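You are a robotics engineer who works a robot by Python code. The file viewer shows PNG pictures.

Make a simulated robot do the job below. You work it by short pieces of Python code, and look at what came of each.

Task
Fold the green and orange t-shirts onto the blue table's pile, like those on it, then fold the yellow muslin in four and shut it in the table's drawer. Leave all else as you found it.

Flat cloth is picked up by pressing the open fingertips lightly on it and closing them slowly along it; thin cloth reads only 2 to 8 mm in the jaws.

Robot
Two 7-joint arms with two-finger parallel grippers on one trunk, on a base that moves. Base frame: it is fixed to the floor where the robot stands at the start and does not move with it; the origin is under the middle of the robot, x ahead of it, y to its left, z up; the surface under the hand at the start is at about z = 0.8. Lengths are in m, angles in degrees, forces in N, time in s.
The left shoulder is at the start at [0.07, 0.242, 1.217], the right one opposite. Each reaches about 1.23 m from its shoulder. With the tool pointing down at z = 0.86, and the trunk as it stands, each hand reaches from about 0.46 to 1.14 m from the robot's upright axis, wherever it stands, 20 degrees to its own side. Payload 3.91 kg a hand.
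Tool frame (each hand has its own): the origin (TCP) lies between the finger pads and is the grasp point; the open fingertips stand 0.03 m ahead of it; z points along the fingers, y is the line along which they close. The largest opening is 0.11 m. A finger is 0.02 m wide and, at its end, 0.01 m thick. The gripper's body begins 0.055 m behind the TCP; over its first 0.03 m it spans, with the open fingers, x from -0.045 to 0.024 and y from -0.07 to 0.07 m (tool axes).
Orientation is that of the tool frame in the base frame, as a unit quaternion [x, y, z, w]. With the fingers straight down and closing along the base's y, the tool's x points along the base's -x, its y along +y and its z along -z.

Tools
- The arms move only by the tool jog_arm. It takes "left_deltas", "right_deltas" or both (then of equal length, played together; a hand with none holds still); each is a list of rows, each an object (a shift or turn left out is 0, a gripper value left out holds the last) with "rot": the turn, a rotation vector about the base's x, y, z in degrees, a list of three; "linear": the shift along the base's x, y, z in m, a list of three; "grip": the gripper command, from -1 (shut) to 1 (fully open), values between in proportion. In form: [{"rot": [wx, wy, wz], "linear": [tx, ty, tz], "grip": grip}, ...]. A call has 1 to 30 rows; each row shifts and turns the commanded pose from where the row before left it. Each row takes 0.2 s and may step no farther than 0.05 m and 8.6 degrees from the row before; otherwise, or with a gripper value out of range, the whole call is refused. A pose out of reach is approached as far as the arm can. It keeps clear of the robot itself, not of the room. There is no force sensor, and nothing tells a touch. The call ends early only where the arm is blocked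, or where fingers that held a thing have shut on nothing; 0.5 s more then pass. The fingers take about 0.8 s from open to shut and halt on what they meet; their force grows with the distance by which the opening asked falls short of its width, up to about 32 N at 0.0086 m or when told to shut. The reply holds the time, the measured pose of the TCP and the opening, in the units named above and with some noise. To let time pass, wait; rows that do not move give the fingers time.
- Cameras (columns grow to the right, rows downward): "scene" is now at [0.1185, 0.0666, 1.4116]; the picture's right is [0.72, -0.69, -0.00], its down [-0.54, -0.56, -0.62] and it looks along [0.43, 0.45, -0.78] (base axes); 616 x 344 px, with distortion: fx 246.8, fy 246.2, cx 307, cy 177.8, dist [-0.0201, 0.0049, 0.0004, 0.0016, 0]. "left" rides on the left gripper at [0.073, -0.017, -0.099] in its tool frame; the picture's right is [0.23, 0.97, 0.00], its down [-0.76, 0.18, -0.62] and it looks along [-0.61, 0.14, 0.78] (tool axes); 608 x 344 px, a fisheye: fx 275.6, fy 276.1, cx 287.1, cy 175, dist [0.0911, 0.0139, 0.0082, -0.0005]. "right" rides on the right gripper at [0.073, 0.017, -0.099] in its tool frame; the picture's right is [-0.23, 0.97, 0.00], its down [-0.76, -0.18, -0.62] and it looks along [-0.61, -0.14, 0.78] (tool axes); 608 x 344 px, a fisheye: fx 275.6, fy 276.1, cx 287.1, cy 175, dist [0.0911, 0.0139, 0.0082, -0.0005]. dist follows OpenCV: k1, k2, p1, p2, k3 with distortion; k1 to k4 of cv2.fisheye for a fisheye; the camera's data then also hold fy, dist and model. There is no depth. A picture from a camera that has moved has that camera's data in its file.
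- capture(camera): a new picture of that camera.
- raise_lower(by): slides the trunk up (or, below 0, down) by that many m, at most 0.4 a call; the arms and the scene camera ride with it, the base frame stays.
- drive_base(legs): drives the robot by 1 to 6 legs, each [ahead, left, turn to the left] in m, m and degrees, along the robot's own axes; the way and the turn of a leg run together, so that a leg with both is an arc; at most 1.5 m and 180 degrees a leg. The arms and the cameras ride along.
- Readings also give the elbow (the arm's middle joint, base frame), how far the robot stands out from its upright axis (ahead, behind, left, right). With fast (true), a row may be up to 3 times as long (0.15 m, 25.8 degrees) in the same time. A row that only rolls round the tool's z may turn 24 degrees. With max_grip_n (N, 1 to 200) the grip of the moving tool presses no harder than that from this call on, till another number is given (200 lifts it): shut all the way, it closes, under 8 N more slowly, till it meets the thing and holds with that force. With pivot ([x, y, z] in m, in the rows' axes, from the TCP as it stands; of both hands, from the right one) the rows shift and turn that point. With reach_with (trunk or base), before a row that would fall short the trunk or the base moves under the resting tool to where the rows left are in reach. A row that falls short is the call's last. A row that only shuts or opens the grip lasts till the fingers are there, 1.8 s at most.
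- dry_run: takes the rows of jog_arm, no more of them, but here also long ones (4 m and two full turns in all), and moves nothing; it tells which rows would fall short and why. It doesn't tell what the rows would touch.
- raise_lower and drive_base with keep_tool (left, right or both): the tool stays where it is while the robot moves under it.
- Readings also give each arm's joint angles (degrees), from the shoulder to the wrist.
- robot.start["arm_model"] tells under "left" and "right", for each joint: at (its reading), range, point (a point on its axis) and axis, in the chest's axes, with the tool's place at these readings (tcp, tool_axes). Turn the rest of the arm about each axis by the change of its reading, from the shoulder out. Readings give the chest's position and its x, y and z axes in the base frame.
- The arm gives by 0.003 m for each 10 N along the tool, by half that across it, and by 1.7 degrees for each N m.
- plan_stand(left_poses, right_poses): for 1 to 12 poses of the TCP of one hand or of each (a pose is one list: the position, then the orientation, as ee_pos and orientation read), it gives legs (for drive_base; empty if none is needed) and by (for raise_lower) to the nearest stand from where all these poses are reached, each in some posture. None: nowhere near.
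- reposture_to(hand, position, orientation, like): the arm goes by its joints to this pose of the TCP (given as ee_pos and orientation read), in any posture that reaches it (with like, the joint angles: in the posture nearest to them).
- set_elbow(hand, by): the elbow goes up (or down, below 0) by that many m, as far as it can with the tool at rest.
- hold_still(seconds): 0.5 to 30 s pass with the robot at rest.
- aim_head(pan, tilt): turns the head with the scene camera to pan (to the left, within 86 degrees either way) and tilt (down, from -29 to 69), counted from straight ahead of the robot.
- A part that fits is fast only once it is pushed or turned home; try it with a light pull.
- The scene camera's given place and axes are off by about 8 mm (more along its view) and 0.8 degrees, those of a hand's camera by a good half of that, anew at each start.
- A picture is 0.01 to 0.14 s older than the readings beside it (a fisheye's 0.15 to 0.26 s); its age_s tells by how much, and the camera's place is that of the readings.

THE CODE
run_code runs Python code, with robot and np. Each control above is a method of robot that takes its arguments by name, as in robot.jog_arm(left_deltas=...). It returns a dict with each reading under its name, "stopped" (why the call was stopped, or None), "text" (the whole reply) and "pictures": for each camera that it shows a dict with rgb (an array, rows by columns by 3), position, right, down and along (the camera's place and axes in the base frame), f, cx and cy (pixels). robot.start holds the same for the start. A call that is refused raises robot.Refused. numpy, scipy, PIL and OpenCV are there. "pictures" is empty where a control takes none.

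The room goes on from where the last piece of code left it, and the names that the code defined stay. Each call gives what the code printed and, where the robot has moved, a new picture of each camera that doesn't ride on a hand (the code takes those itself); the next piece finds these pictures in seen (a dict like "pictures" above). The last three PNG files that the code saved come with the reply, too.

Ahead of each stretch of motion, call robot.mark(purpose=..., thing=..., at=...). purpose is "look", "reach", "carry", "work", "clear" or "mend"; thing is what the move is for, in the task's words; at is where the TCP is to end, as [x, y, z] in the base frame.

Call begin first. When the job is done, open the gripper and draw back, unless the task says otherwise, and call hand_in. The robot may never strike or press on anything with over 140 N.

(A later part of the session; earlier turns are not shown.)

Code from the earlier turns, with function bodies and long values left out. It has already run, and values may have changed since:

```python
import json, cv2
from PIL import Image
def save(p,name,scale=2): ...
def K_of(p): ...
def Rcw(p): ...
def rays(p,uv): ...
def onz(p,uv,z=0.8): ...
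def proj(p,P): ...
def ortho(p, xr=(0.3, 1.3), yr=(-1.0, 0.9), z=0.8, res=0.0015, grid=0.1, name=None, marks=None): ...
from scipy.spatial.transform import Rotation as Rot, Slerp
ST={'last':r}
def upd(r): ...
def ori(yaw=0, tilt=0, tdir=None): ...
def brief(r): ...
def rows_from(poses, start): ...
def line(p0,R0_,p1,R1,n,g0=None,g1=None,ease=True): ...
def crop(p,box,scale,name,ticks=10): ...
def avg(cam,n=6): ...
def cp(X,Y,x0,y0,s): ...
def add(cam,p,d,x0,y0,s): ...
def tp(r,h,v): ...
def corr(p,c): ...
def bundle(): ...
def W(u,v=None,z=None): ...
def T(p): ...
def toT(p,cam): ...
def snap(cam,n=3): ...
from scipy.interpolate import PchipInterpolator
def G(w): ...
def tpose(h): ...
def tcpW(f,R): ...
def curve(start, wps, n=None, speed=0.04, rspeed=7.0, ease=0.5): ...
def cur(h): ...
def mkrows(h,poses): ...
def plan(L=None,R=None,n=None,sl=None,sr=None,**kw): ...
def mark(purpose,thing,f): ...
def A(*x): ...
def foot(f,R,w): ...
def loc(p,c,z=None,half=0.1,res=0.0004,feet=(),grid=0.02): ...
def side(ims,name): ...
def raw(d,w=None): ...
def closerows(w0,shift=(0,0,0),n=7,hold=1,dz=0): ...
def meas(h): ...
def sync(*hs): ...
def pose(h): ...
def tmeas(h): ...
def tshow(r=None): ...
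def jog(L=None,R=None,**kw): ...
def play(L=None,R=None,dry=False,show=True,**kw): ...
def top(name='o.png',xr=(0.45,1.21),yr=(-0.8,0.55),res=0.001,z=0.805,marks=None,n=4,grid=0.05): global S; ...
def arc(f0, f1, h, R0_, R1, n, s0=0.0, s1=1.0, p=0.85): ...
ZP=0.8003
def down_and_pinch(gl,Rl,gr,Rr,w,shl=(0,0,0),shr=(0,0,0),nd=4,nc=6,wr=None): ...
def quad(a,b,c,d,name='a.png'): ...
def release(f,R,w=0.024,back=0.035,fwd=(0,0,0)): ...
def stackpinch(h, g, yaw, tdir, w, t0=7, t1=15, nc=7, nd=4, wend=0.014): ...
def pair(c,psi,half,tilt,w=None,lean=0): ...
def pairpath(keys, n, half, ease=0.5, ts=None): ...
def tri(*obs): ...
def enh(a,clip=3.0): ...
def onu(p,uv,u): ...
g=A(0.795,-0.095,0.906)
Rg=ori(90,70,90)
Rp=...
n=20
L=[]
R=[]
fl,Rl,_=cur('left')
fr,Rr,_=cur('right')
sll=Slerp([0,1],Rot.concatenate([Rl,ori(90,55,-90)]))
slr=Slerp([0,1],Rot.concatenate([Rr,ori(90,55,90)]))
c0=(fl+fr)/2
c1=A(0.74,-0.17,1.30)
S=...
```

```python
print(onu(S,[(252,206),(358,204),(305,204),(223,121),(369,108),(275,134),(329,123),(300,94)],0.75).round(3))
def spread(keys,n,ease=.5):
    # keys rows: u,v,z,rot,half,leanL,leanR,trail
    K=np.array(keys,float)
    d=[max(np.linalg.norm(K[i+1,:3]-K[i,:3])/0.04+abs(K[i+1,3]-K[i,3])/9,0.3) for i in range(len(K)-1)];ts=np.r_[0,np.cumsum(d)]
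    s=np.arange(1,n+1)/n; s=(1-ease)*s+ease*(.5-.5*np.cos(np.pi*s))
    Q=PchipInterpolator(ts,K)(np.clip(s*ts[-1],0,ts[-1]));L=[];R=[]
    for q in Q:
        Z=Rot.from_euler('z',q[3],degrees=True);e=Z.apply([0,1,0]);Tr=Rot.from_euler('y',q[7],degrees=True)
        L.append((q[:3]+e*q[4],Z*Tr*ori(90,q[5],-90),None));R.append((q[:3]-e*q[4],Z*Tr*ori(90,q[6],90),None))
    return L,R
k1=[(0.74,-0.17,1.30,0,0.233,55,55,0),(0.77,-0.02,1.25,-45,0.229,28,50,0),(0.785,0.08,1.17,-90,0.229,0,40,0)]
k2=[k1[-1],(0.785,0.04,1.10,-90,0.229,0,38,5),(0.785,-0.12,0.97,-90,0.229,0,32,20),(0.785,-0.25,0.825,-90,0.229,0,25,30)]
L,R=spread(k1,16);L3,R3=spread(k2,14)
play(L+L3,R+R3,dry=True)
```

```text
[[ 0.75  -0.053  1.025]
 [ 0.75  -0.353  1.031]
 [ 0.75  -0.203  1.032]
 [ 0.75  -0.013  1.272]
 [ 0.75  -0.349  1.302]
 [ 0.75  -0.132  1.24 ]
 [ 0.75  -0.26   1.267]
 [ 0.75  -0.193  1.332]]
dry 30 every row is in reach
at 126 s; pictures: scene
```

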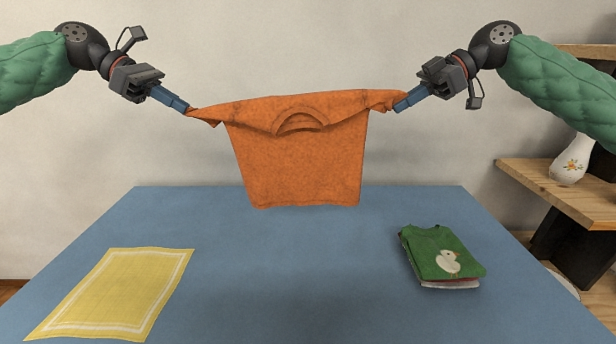

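```python
k1=[(0.74,-0.17,1.30,0,0.233,55,55,0),(0.775,-0.02,1.22,-45,0.23,28,50,0),(0.80,0.085,1.125,-90,0.229,0,40,0)]
k2=[k1[-1],(0.80,0.05,1.075,-90,0.229,0,38,5),(0.80,-0.10,0.975,-90,0.229,0,32,20),(0.80,-0.225,0.835,-90,0.229,0,25,30)]
L,R=spread(k1,17);L3,R3=spread(k2,13)
if play(L+L3,R+R3,dry=True):
    mark('carry','orange t-shirt',L3[-1][0]);play(L+[L[-1]]*2+L3,R+[R[-1]]*2+R3)
    r=upd(robot.aim_head(pan=0,tilt=46))
    top(xr=(0.47,1.15),yr=(-0.55,0.3),res=0.0008)
    Lp=snap('left');Rp=snap('right');side([Lp['rgb'],Rp['rgb']],'a.png')
```

```text
dry 30 every row is in reach
t 133.9 stopped None
  left tip [ 1.0292 -0.2255  0.8353] off mm [ 0.2 -0.5  0.3] deg 0.5 z [ 0.01  0.5  -0.87] y [-0.01  0.87  0.5 ] w 0.0029 q [86, -4, -111, 42, 82, -94, 47] elb [ 0.65 -0.02  1.17]
  right tip [ 0.5711 -0.2266  0.8345] off mm [ 0.1 -1.6 -0.5] deg 0.5 z [ 0.42  0.46 -0.78] y [0.   0.86 0.51] w 0.0034 q [80, 46, -111, 140, 28, -57, 119] elb [ 0.5  -0.81  1.13]
at 135 s; pictures: scene, o.png, a.png
```

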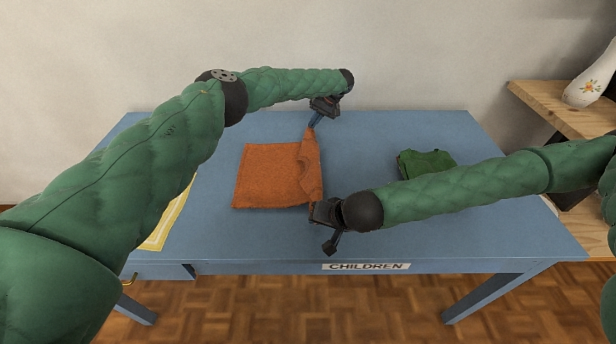

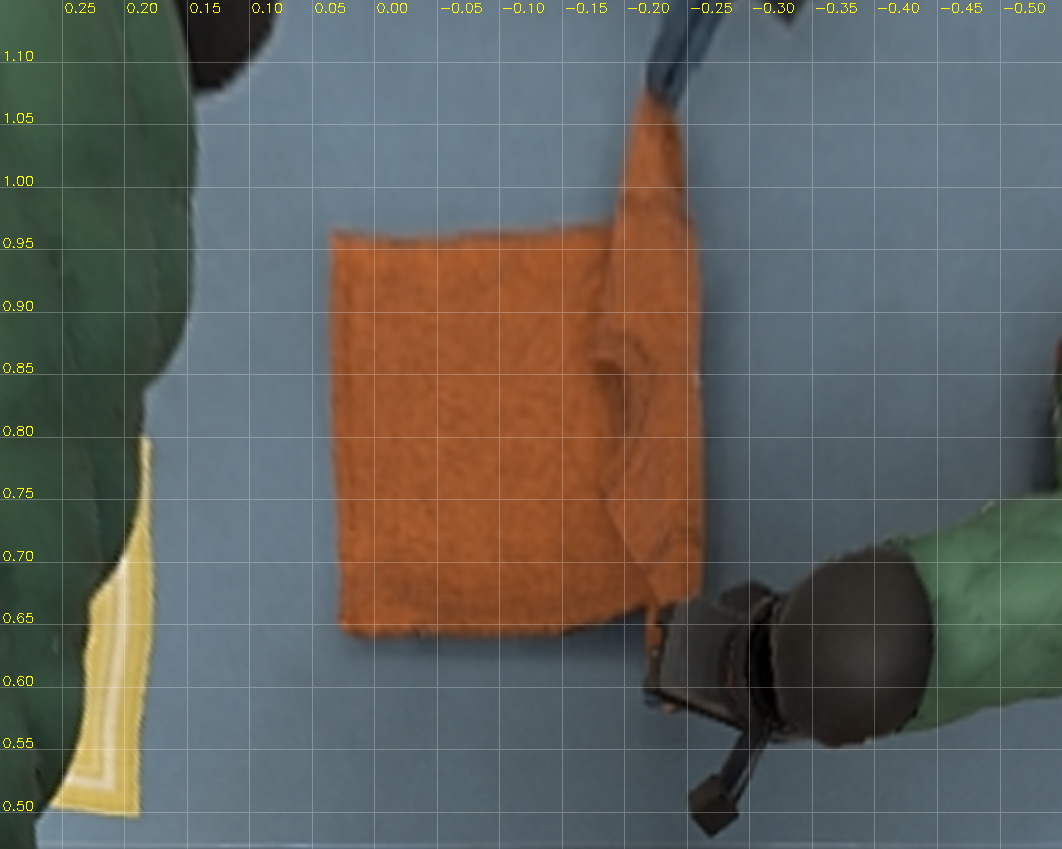

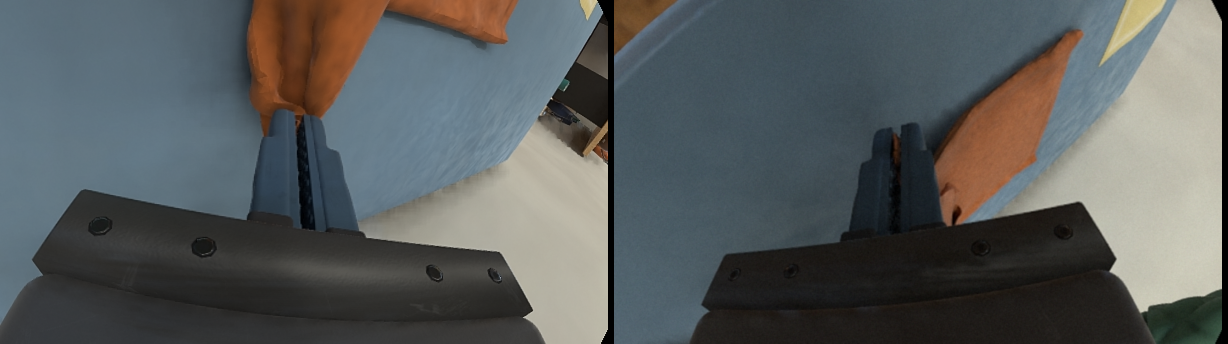

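```python
fl,Rl,_=cur('left');fr,Rr,_=cur('right')
d=A(0,0,-0.014)
L=[(fl+d,Rl,None)]+release(fl+d,Rl,w=.03,back=.04);R=[(fr+d,Rr,None)]+release(fr+d,Rr,w=.03,back=.055)
gL=A(0.90,-0.19,.865);gR=A(0.70,-0.19,.865)
L2,R2=plan([(A(0.98,-0.23,.885),ori(0,15,90),None),(gL,ori(0),.04)],[(A(0.60,-0.24,.89),ori(0,20,60),None),(gR,ori(0),.04)],sl=L[-1],sr=R[-1])
if play(L+L2,R+R2,dry=True):
    mark('clear','orange t-shirt',L[-1][0]);play(L,R,show=False)
    mark('reach','orange t-shirt',gL);play(L2,R2)
    top(xr=(0.47,1.15),yr=(-0.55,0.3),res=0.0008)
    Lp=snap('left',6);Rp=snap('right',6);Image.fromarray(cv2.resize(np.vstack([enh(Lp['rgb'][:260,100:500].copy(),2),enh(Rp['rgb'][:260,100:500].copy(),2)]),None,fx=2.4,fy=2.4,interpolation=cv2.INTER_CUBIC)).save('a.png')
    side([loc(Lp,(0.93,-.21),z=.808,res=.0004,half=.13),loc(Rp,(0.73,-.21),z=.808,res=.0004,half=.13)],'b.png')
```

```text
dry 13 every row is in reach
t 140.8 stopped None
  left tip [ 0.9006 -0.1906  0.8647] off mm [ 0.6 -0.6 -0.3] deg 0.2 z [ 0. -0. -1.] y [-0.  1. -0.] w 0.0413 q [88, 23, -100, 84, 88, -79, 62] elb [0.62 0.22 1.19]
  right tip [ 0.6999 -0.1914  0.864 ] off mm [-0.1 -1.4 -1. ] deg 0.4 z [-0.    0.01 -1.  ] y [0.   1.   0.01] w 0.0404 q [98, 26, -114, 112, 89, -69, 85] elb [ 0.61 -0.65  1.27]
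at 141 s; pictures: scene, o.png, a.png, b.png
```

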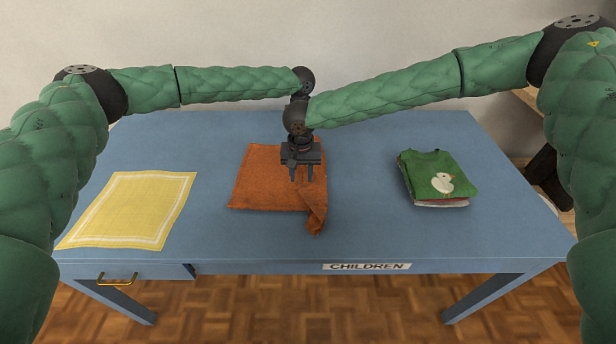

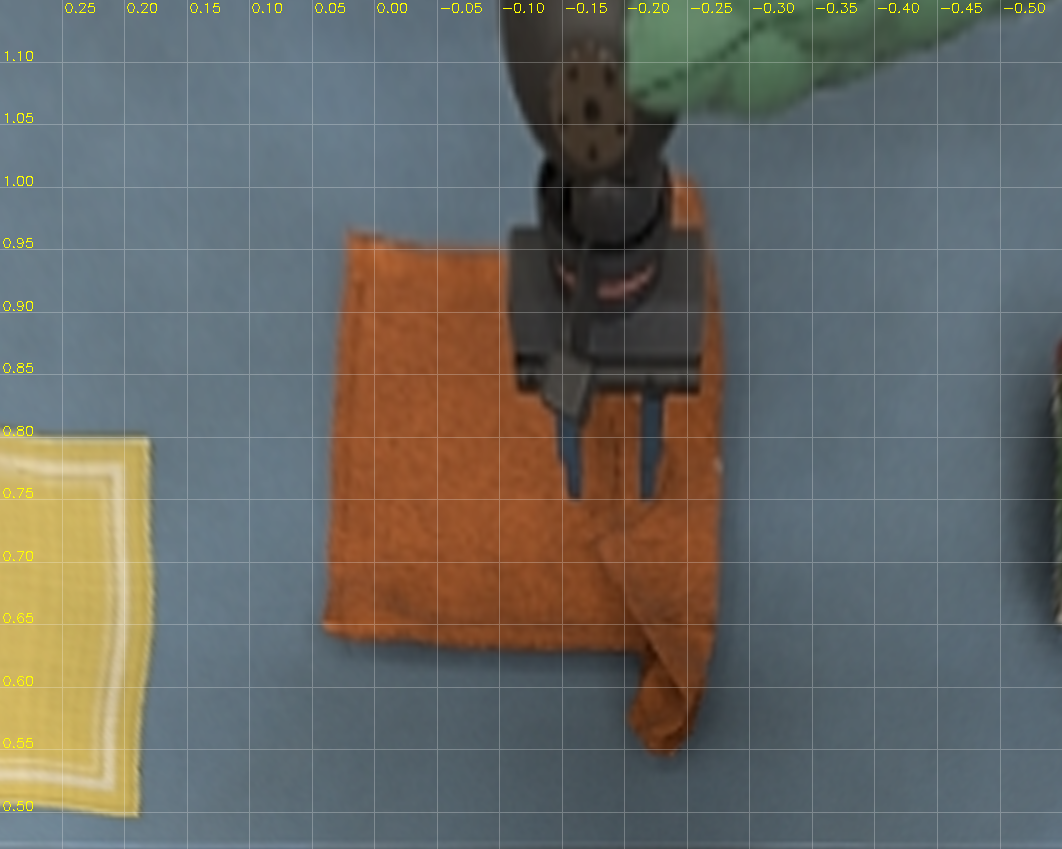

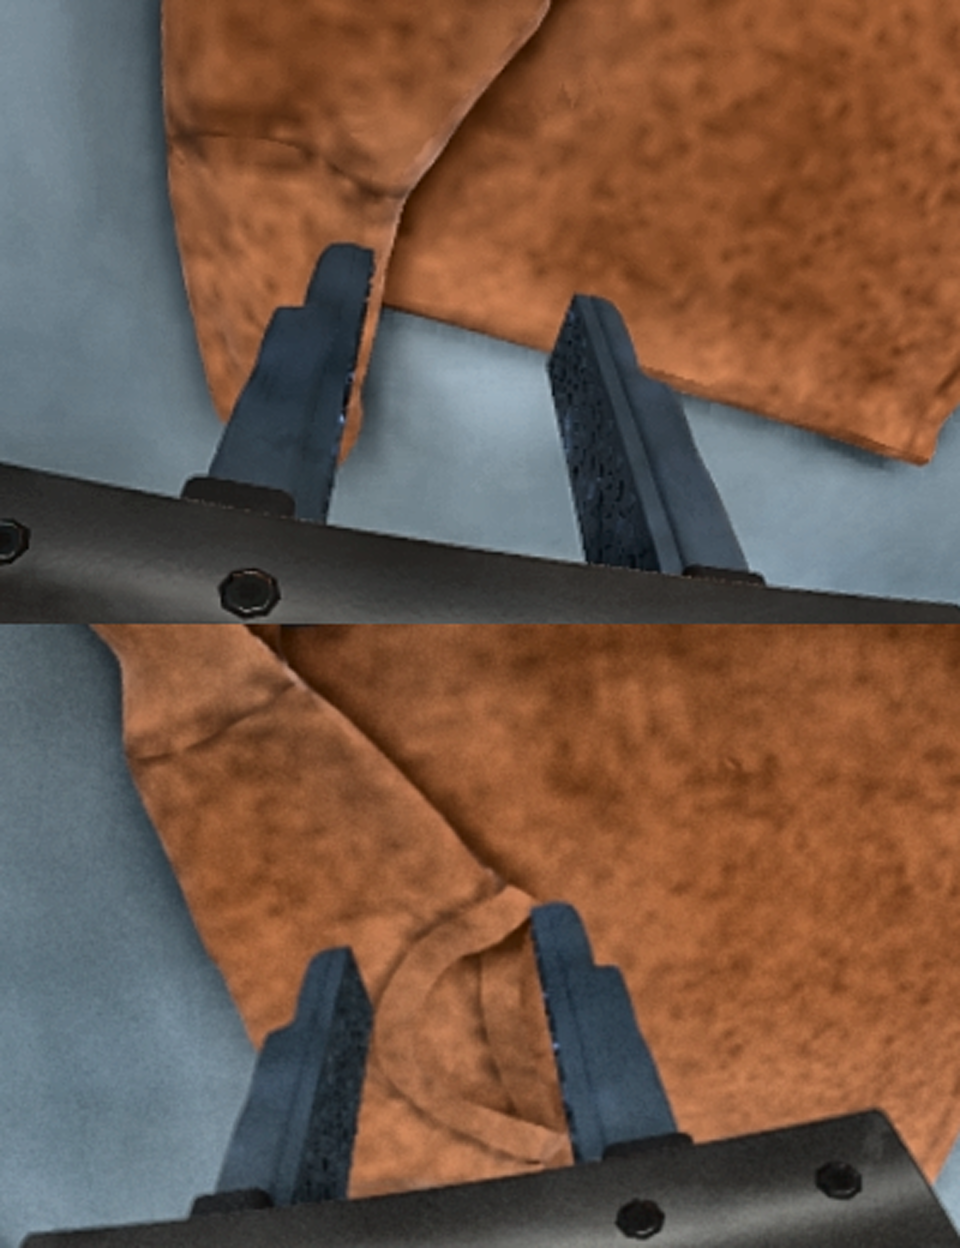

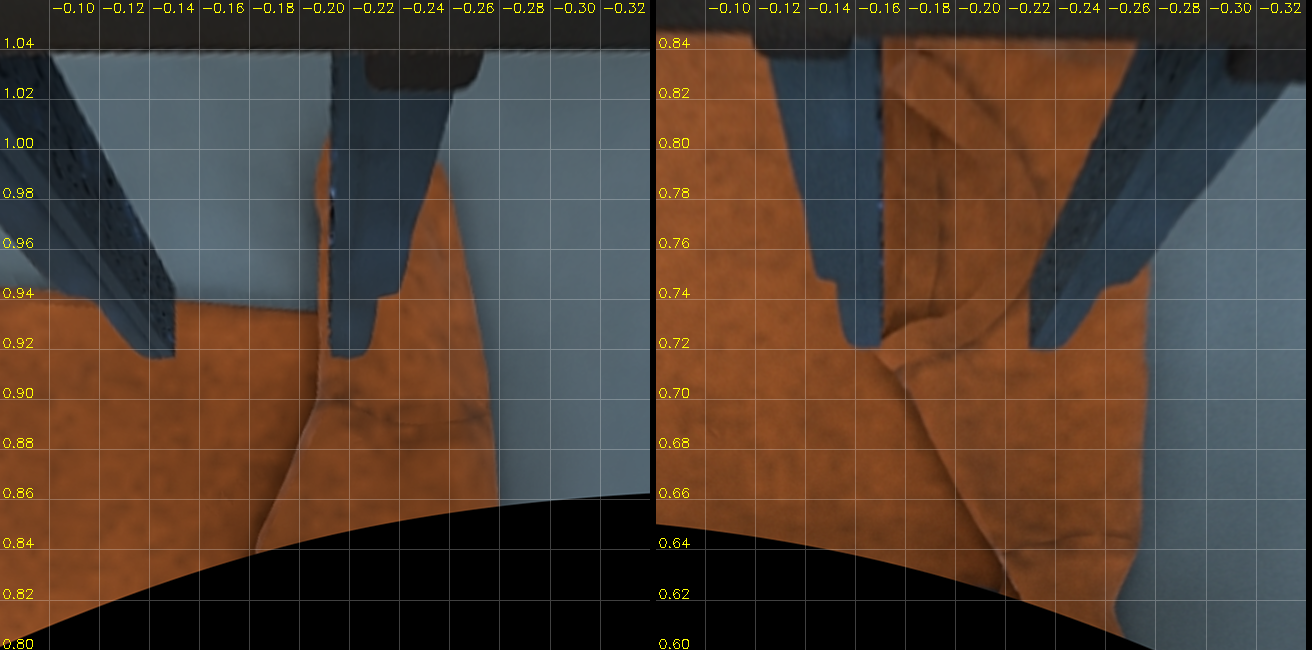

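```python
L,R=down_and_pinch(A(0.868,-0.199,.8028),ori(0),A(0.680,-0.198,.8028),ori(0),0.038,(0,-0.012,0),(0,-0.012,0),nd=5,nc=6)
if play(L,R,dry=True):
    mark('reach','orange t-shirt',L[-1][0]);play(L,R)
    Lp=snap('left');Rp=snap('right')
    L,R=plan([(L[-1][0]+[0,-0.018,0.033],ori(0,5,90),None)],[(R[-1][0]+[0,-0.018,0.033],ori(0,5,90),None)],n=3)
    mark('work','orange t-shirt',A(0.868,-0.35,.812));play(L,R)
    Lp2=snap('left');Rp2=snap('right');quad(Lp,Rp,Lp2,Rp2)
    S=snap('scene',6);crop(S,(215,110,365,245),7,'c.png')
```

```text
dry 14 every row is in reach
t 143.7 stopped None
  left tip [ 0.8683 -0.2107  0.8053] off mm [0.3 0.3 2.5] deg 0.4 z [ 0.01 -0.   -1.  ] y [-0.  1. -0.] w 0.0032 q [84, 22, -101, 86, 84, -76, 66] elb [0.62 0.21 1.15]
  right tip [ 0.68   -0.2096  0.8047] off mm [0.  0.4 1.9] deg 0.4 z [ 0.    0.01 -1.  ] y [0.   1.   0.01] w 0.003 q [94, 28, -117, 114, 83, -66, 87] elb [ 0.6  -0.66  1.24]
t 145.5 stopped None
  left tip [ 0.8678 -0.2286  0.8353] off mm [-0.2  0.4 -0.5] deg 0.2 z [ 0.    0.09 -1.  ] y [-0.    1.    0.09] w 0.0032 q [87, 19, -102, 85, 85, -81, 68] elb [0.63 0.19 1.18]
  right tip [ 0.6788 -0.2284  0.8349] off mm [-1.2 -0.4 -0.9] deg 0.5 z [ 0.    0.09 -1.  ] y [0.01 1.   0.09] w 0.0029 q [96, 33, -115, 117, 84, -63, 84] elb [ 0.58 -0.7   1.25]
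at 146 s; pictures: scene, a.png, c.png
```

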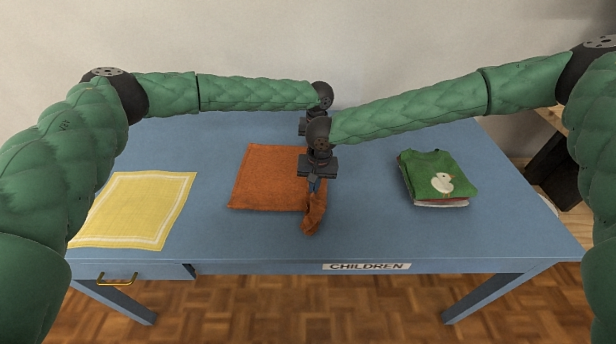

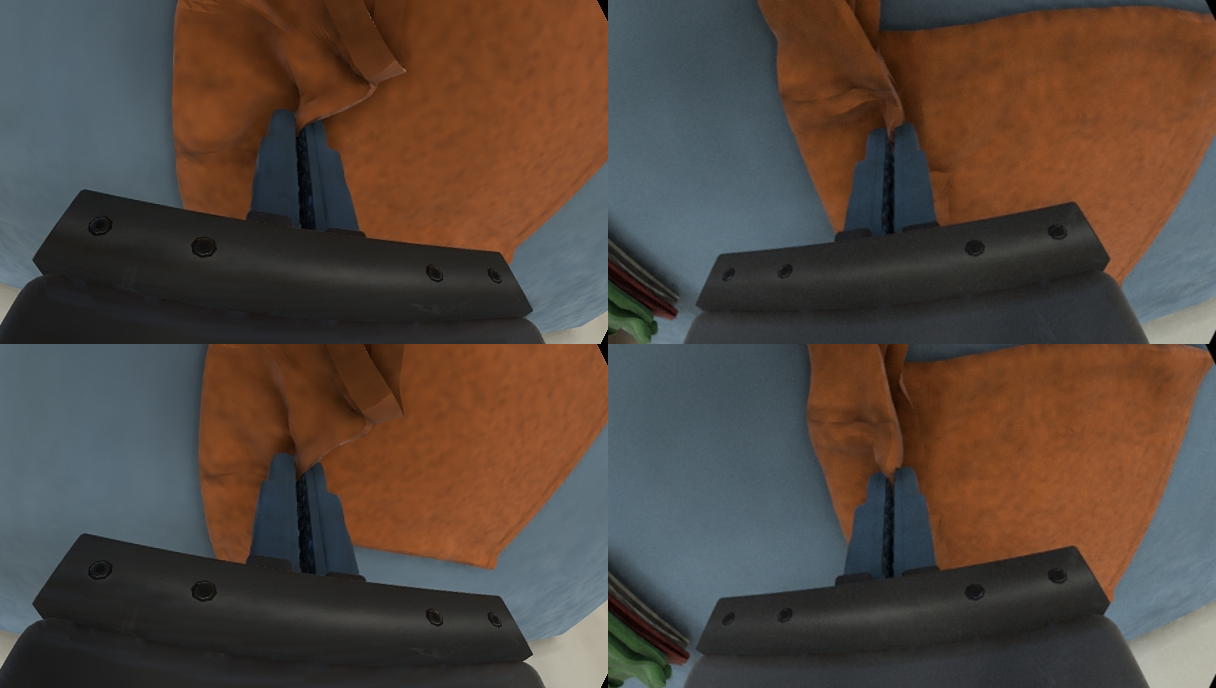

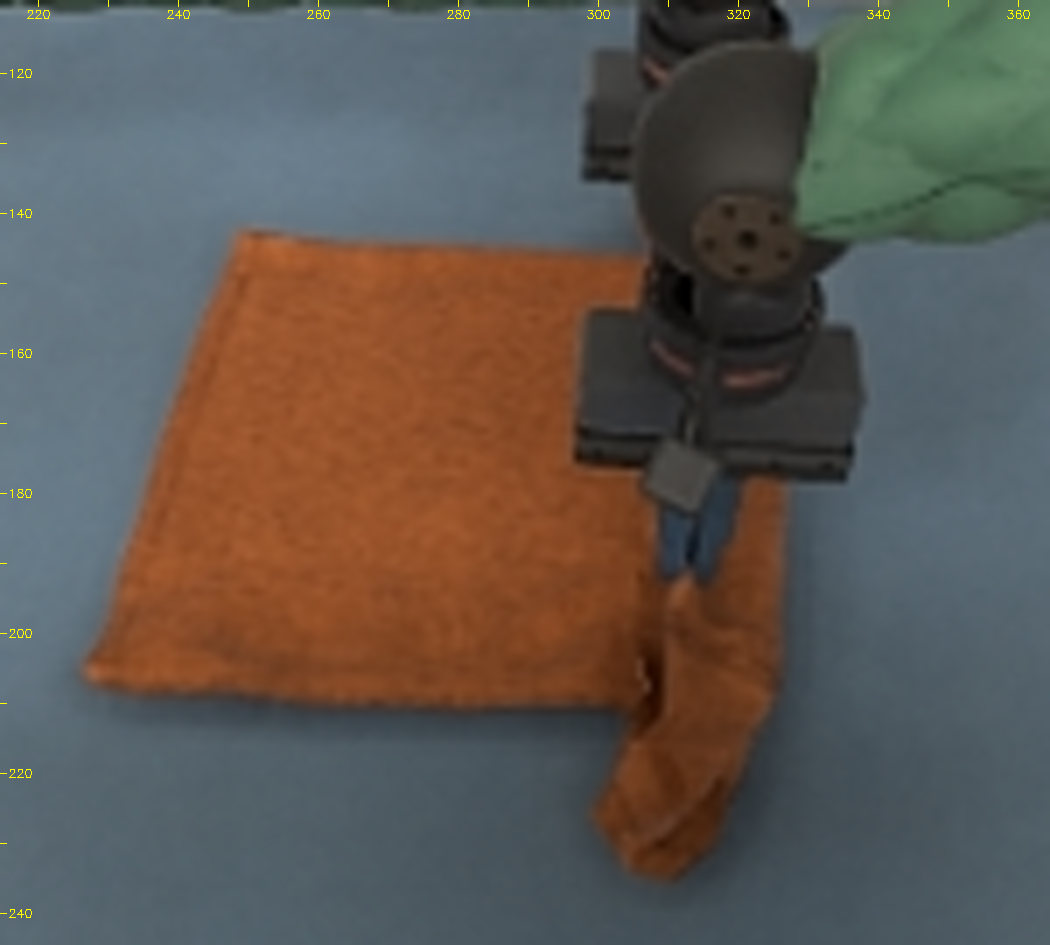

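```python
L,R=plan([(A(0.870,-0.275,.872),ori(0,15,90),None),(A(0.875,-0.33,.852),ori(0,28,90),None),(A(0.880,-0.368,.813),ori(0,38,90),None)],[(A(0.682,-0.275,.872),ori(0,15,90),None),(A(0.687,-0.33,.852),ori(0,28,90),None),(A(0.692,-0.362,.813),ori(0,38,90),None)],n=10)
if play(L,R,dry=True):
    play(L,R)
    top(xr=(0.47,1.15),yr=(-0.55,0.3),res=0.0008)
    Lp=snap('left');Rp=snap('right');side([Lp['rgb'],Rp['rgb']],'a.png')
```

```text
dry 10 every row is in reach
t 148.5 stopped None
  left tip [ 0.8792 -0.3682  0.8123] off mm [-0.8 -0.2 -0.7] deg 0.6 z [ 0.01  0.62 -0.79] y [-0.01  0.79  0.62] w 0.003 q [86, -11, -114, 55, 84, -103, 66] elb [ 0.63 -0.09  1.17]
  right tip [ 0.6914 -0.3638  0.8113] off mm [-0.6 -1.8 -1.7] deg 0.6 z [-0.    0.62 -0.78] y [0.   0.78 0.62] w 0.0029 q [83, 58, -107, 116, 104, -40, 43] elb [ 0.42 -0.88  1.17]
at 149 s; pictures: scene, o.png, a.png
```

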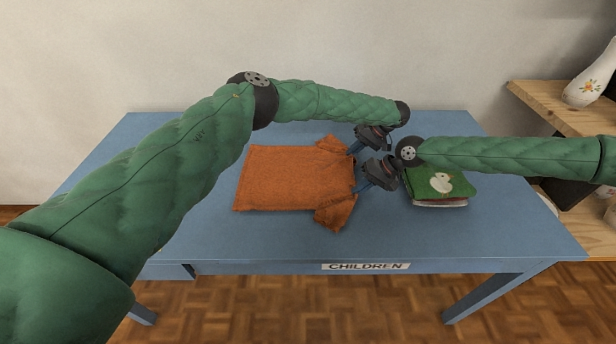

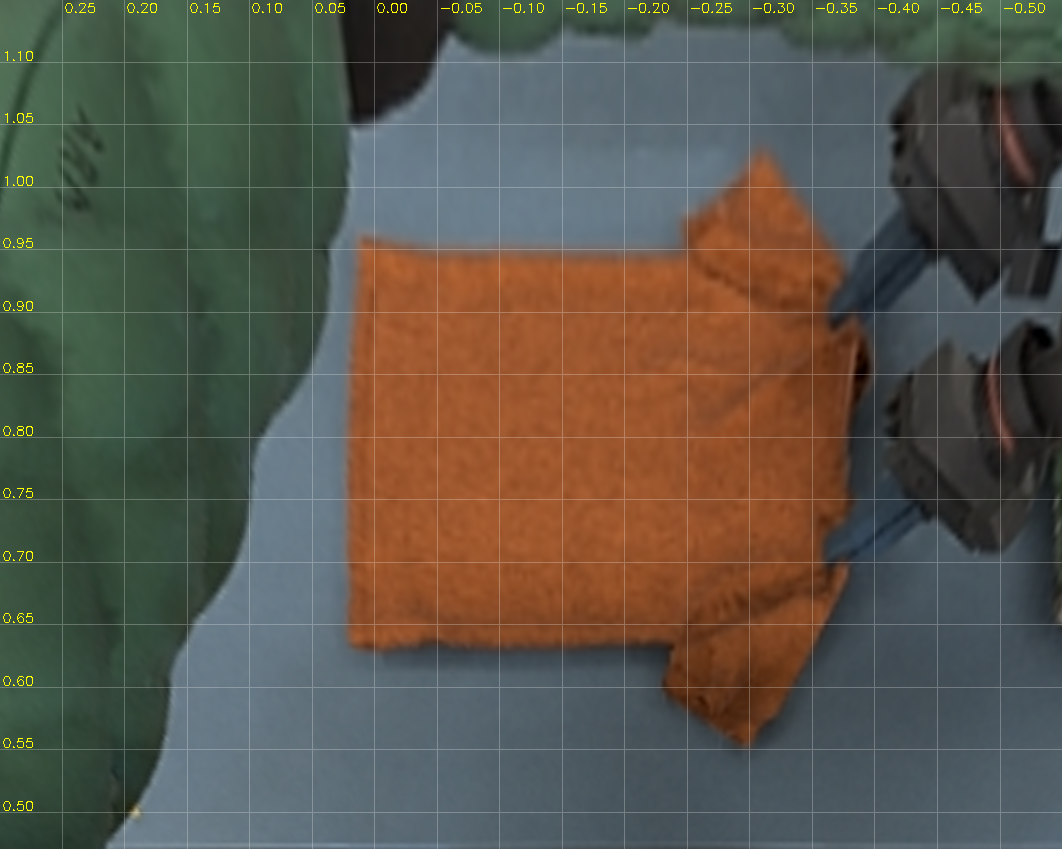

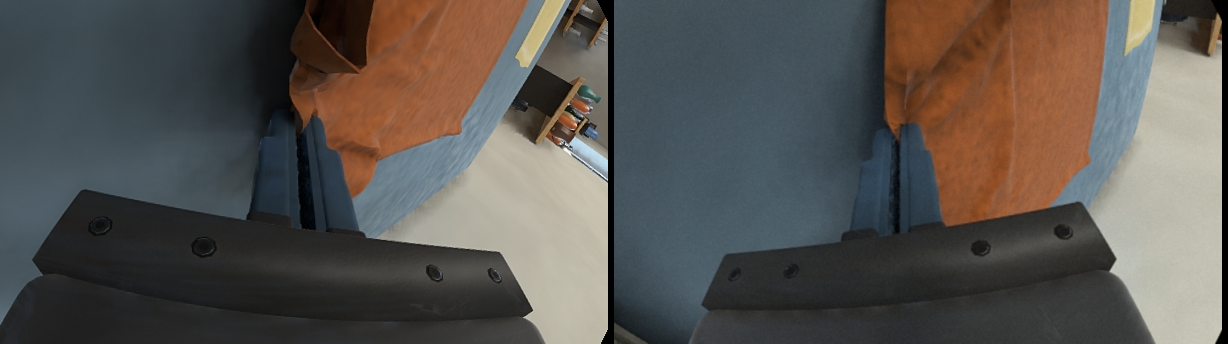

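```python
fl,Rl,_=cur('left');fr,Rr,_=cur('right')
L=release(fl,Rl,w=.028,back=.03);R=release(fr,Rr,w=.028,back=.03)
gL=A(0.645,0.006,.84);gR=A(0.562,-0.299,.84)
L2,R2=plan([(A(0.87,-0.36,.90),ori(-5,22,90),None),(A(0.76,-0.12,.90),ori(-55,5,90),None),(gL,ori(-90),.026)],[(A(0.68,-0.385,.89),ori(8,25,90),None),(A(0.60,-0.34,.89),ori(55,8,90),None),(gR,ori(90),.026)],sl=L[-1],sr=R[-1],rspeed=8)
if play(L+L2,R+R2,dry=True):
    mark('clear','orange t-shirt',L[-1][0]);play(L,R,show=False)
    mark('reach','orange t-shirt',gL);play(L2,R2)
    top(xr=(0.47,1.15),yr=(-0.55,0.3),res=0.0008)
    Lp=snap('left');Rp=snap('right');side([Lp['rgb'],Rp['rgb']],'a.png')
    side([loc(Lp,gL,feet=[foot(gL,ori(-90),.026)],res=.0003),loc(Rp,gR,feet=[foot(gR,ori(90),.026)],res=.0003)],'b.png')
```

```text
dry 21 every row is in reach
t 155.1 stopped None
  left tip [0.6453 0.0066 0.8394] off mm [ 0.3  0.6 -0.6] deg 0.6 z [ 0.   -0.01 -1.  ] y [1.   0.01 0.  ] w 0.025 q [90, 53, -108, 125, 78, -74, -16] elb [0.46 0.46 1.2 ]
  right tip [ 0.5612 -0.3002  0.839 ] off mm [-0.8 -1.2 -1. ] deg 0.7 z [-0.01 -0.   -1.  ] y [-1.    0.01  0.01] w 0.0248 q [96, 40, -117, 132, 77, -70, 4] elb [ 0.54 -0.77  1.25]
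at 155 s; pictures: scene, o.png, a.png, b.png
```

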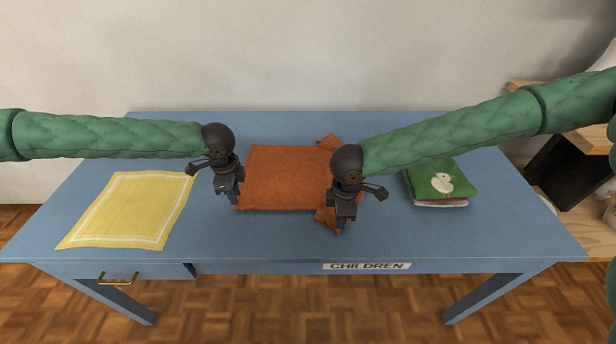

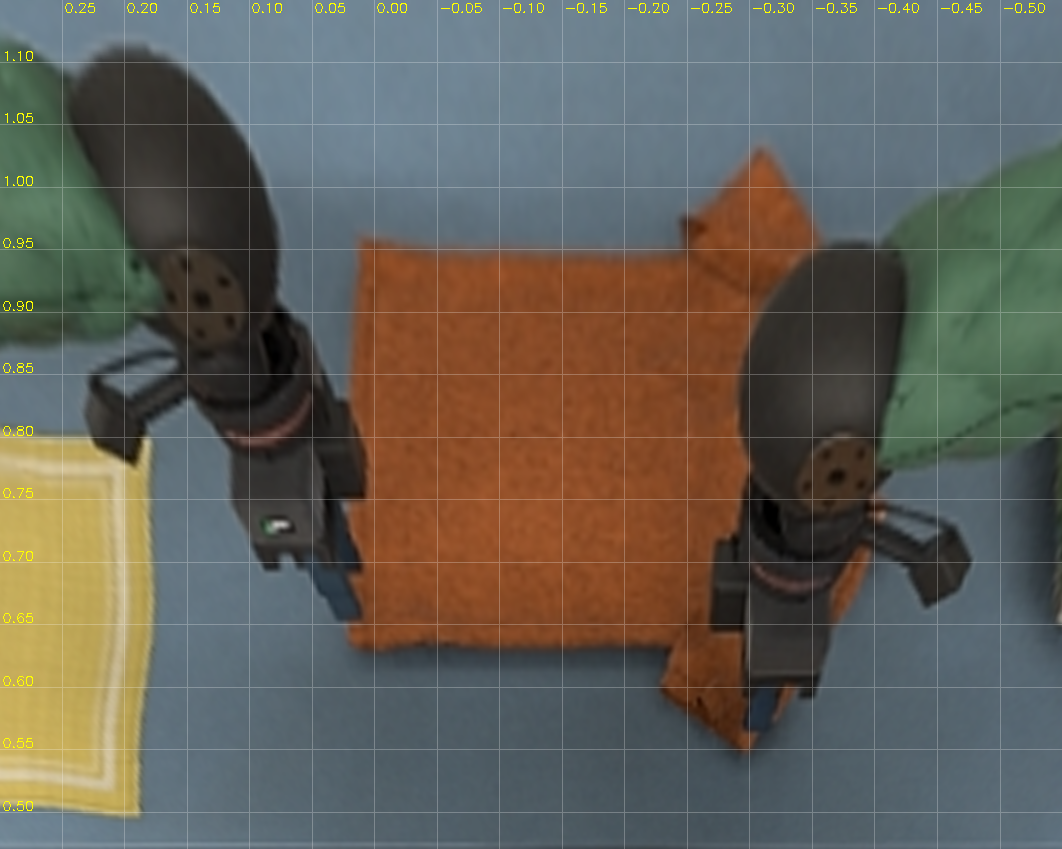

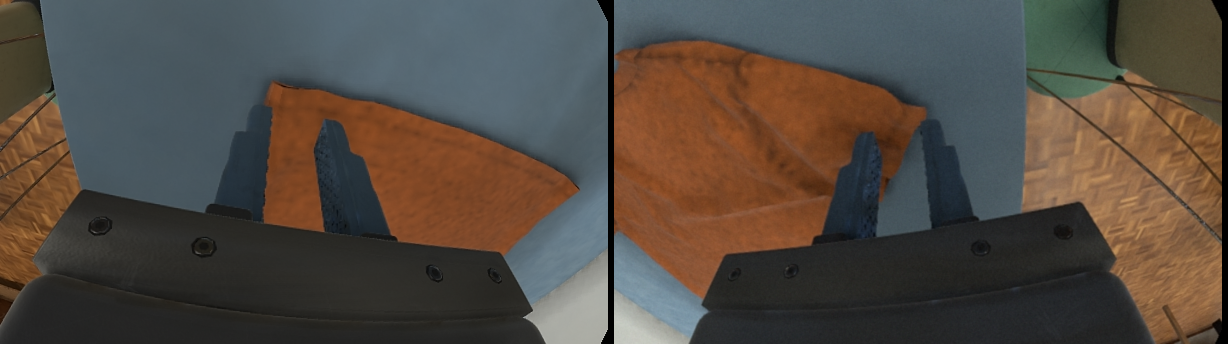

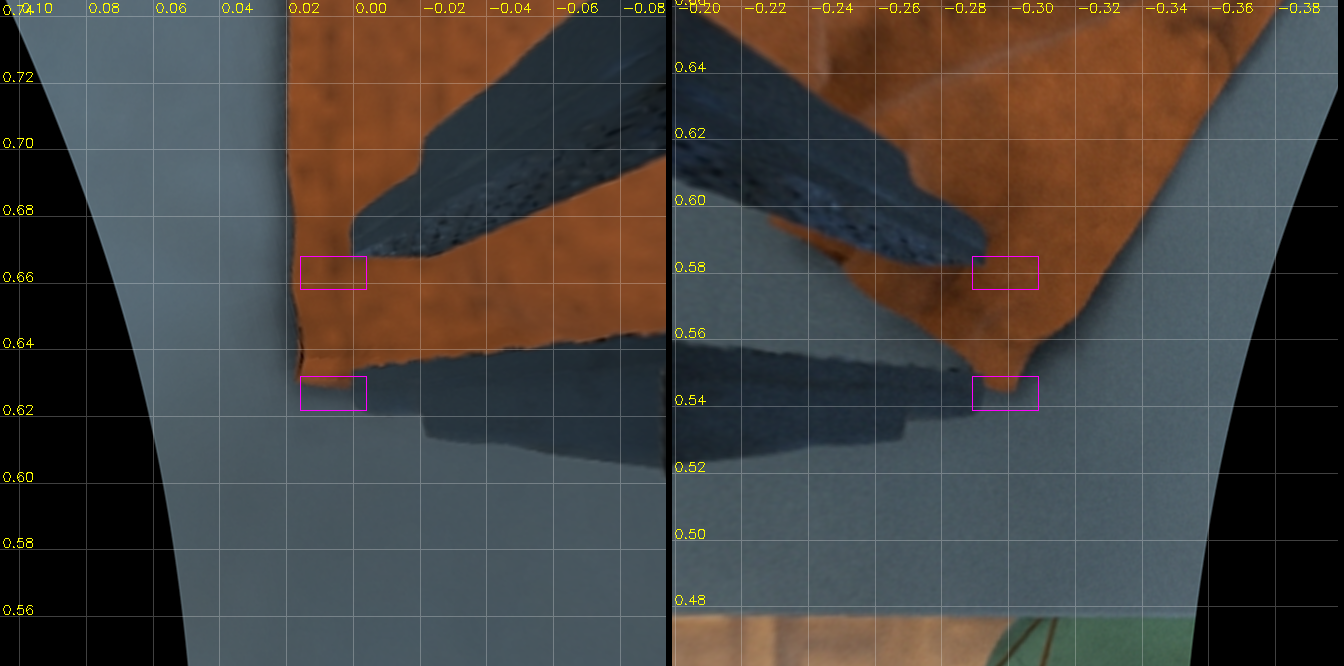

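```python
L,R=down_and_pinch(A(0.638,0.003,ZP),ori(-90),A(0.558,-0.298,ZP),ori(90),0.028,(0.011,0,0),(0.011,0,0),nc=5)
mark('reach','orange t-shirt',L[-1][0]);play(L,R)
Lp=snap('left');Rp=snap('right')
ok=min(ST['last']['left_grip_width'],ST['last']['right_grip_width'])>0.0012
L=arc(A(0.649,0.003,.803),A(0.758,0.003,.815),0.042,ori(-90),ori(-90,38,180),14)
R=arc(A(0.569,-0.298,.803),A(0.830,-0.298,.817),0.112,ori(90),ori(90,38,180),14)
if ok and play(L,R,dry=True):
    mark('work','orange t-shirt',L[-1][0]);play(L,R)
top(xr=(0.47,1.15),yr=(-0.55,0.3),res=0.0008)
Lp2=snap('left');Rp2=snap('right')
quad(Lp,Rp,Lp2,Rp2)
```

```text
t 157.6 stopped None
  left tip [0.6484 0.0031 0.8027] off mm [-0.6  0.1  2.4] deg 0.6 z [-0.   -0.01 -1.  ] y [ 1.    0.01 -0.  ] w 0.0053 q [86, 52, -109, 123, 76, -72, -16] elb [0.47 0.45 1.18]
  right tip [ 0.5677 -0.2994  0.802 ] off mm [-1.3 -1.4  1.7] deg 0.5 z [-0. -0. -1.] y [-1.    0.01  0.  ] w 0.0029 q [93, 39, -119, 130, 74, -68, 3] elb [ 0.55 -0.76  1.22]
dry 14 every row is in reach
t 161.6 stopped None
  left tip [0.7581 0.0041 0.8134] off mm [ 0.1  1.1 -1.6] deg 0.5 z [-0.62 -0.01 -0.79] y [ 0.79  0.   -0.62] w 0.0032 q [84, 38, -106, 87, 115, -96, -42] elb [0.56 0.35 1.16]
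  right tip [ 0.8306 -0.2985  0.8156] off mm [ 0.6 -0.5 -1.4] deg 0.4 z [-0.62  0.   -0.79] y [-0.79  0.01  0.62] w 0.0029 q [87, 24, -110, 72, 121, -95, -45] elb [ 0.62 -0.62  1.18]
at 162 s; pictures: scene, o.png, a.png
```

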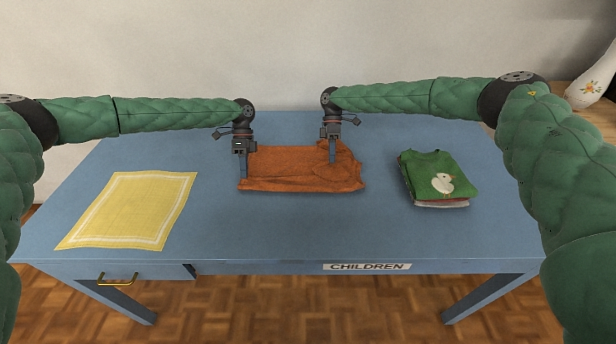

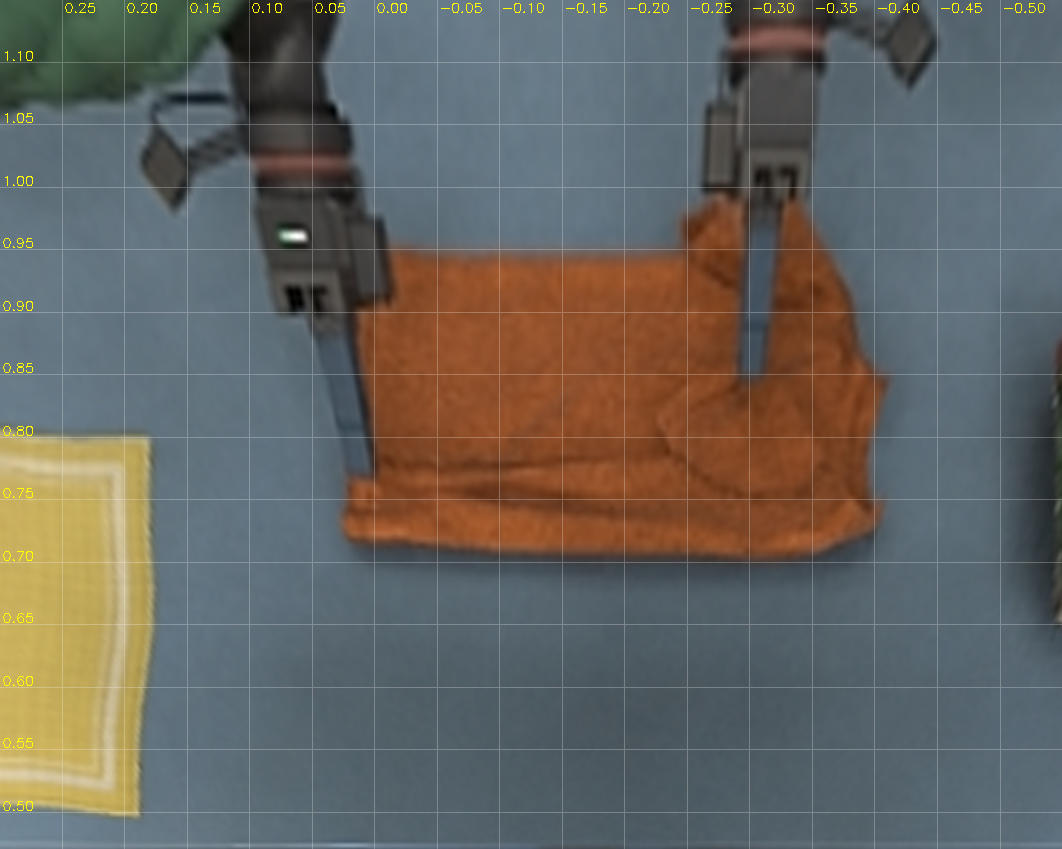

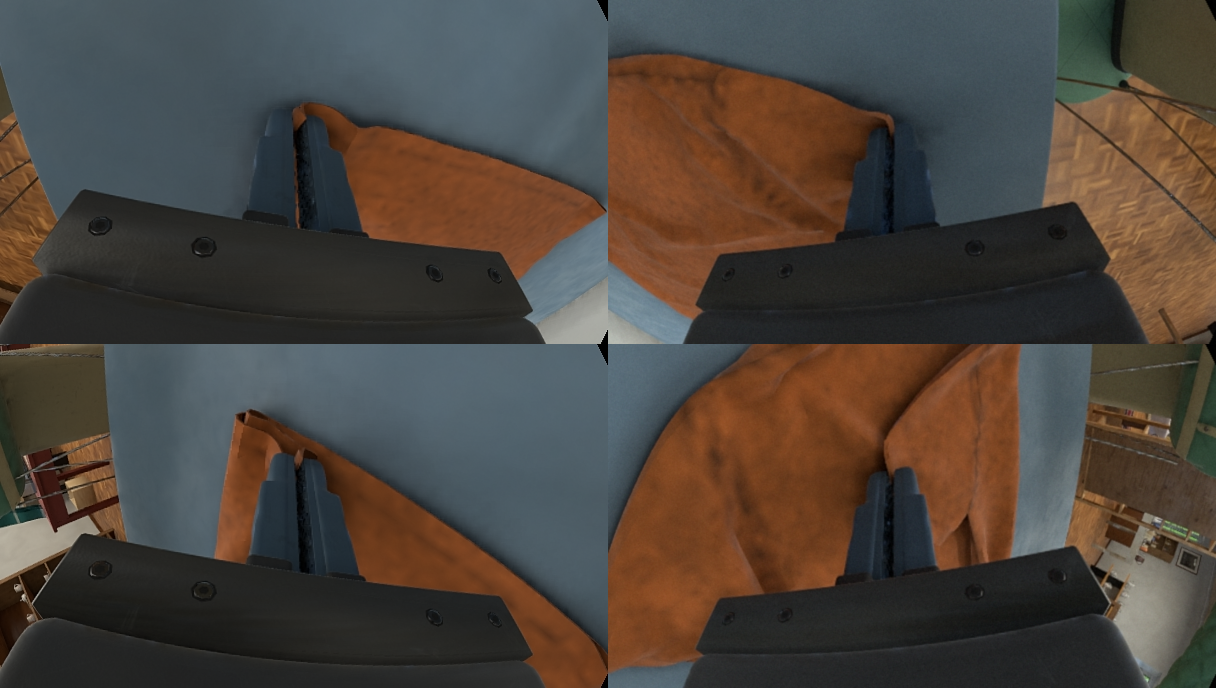

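```python
fl,Rl,_=cur('left');fr,Rr,_=cur('right')
L=release(fl,Rl,fwd=(0.01,0,0));R=release(fr,Rr,fwd=(0.01,0,0))
gL=A(0.943,-0.004,.838);gR=A(1.016,-0.311,.838)
L2,R2=plan([(A(0.87,0.0,.865),ori(-90,15,180),None),(gL,ori(-90),.028)],[(A(0.945,-0.305,.865),ori(90,15,180),None),(gR,ori(90),.028)],sl=L[-1],sr=R[-1])
if play(L+L2,R+R2,dry=True):
    mark('clear','orange t-shirt',L[-1][0]);play(L,R,show=False)
    mark('reach','orange t-shirt',gL);play(L2,R2)
top(xr=(0.6,1.15),yr=(-0.5,0.15),res=0.0007)
Lp=snap('left');Rp=snap('right');side([Lp['rgb'],Rp['rgb']],'a.png')
side([loc(Lp,gL,feet=[foot(gL,ori(-90),.028)],res=.0003),loc(Rp,gR,feet=[foot(gR,ori(90),.028)],res=.0003)],'b.png')
```

```text
dry 12 every row is in reach
t 165.9 stopped None
  left tip [ 0.9423 -0.0036  0.8381] off mm [-0.7  0.4  0.1] deg 0.6 z [-0.   -0.01 -1.  ] y [ 1.  0. -0.] w 0.0283 q [90, 35, -105, 82, 92, -74, -43] elb [0.57 0.32 1.2 ]
  right tip [ 1.016  -0.312   0.8369] off mm [-0.  -1.  -1.1] deg 0.6 z [-0.01 -0.   -1.  ] y [-1.    0.01  0.01] w 0.0268 q [92, 21, -111, 65, 100, -72, -47] elb [ 0.63 -0.6   1.22]
at 166 s; pictures: scene, o.png, a.png, b.png
```

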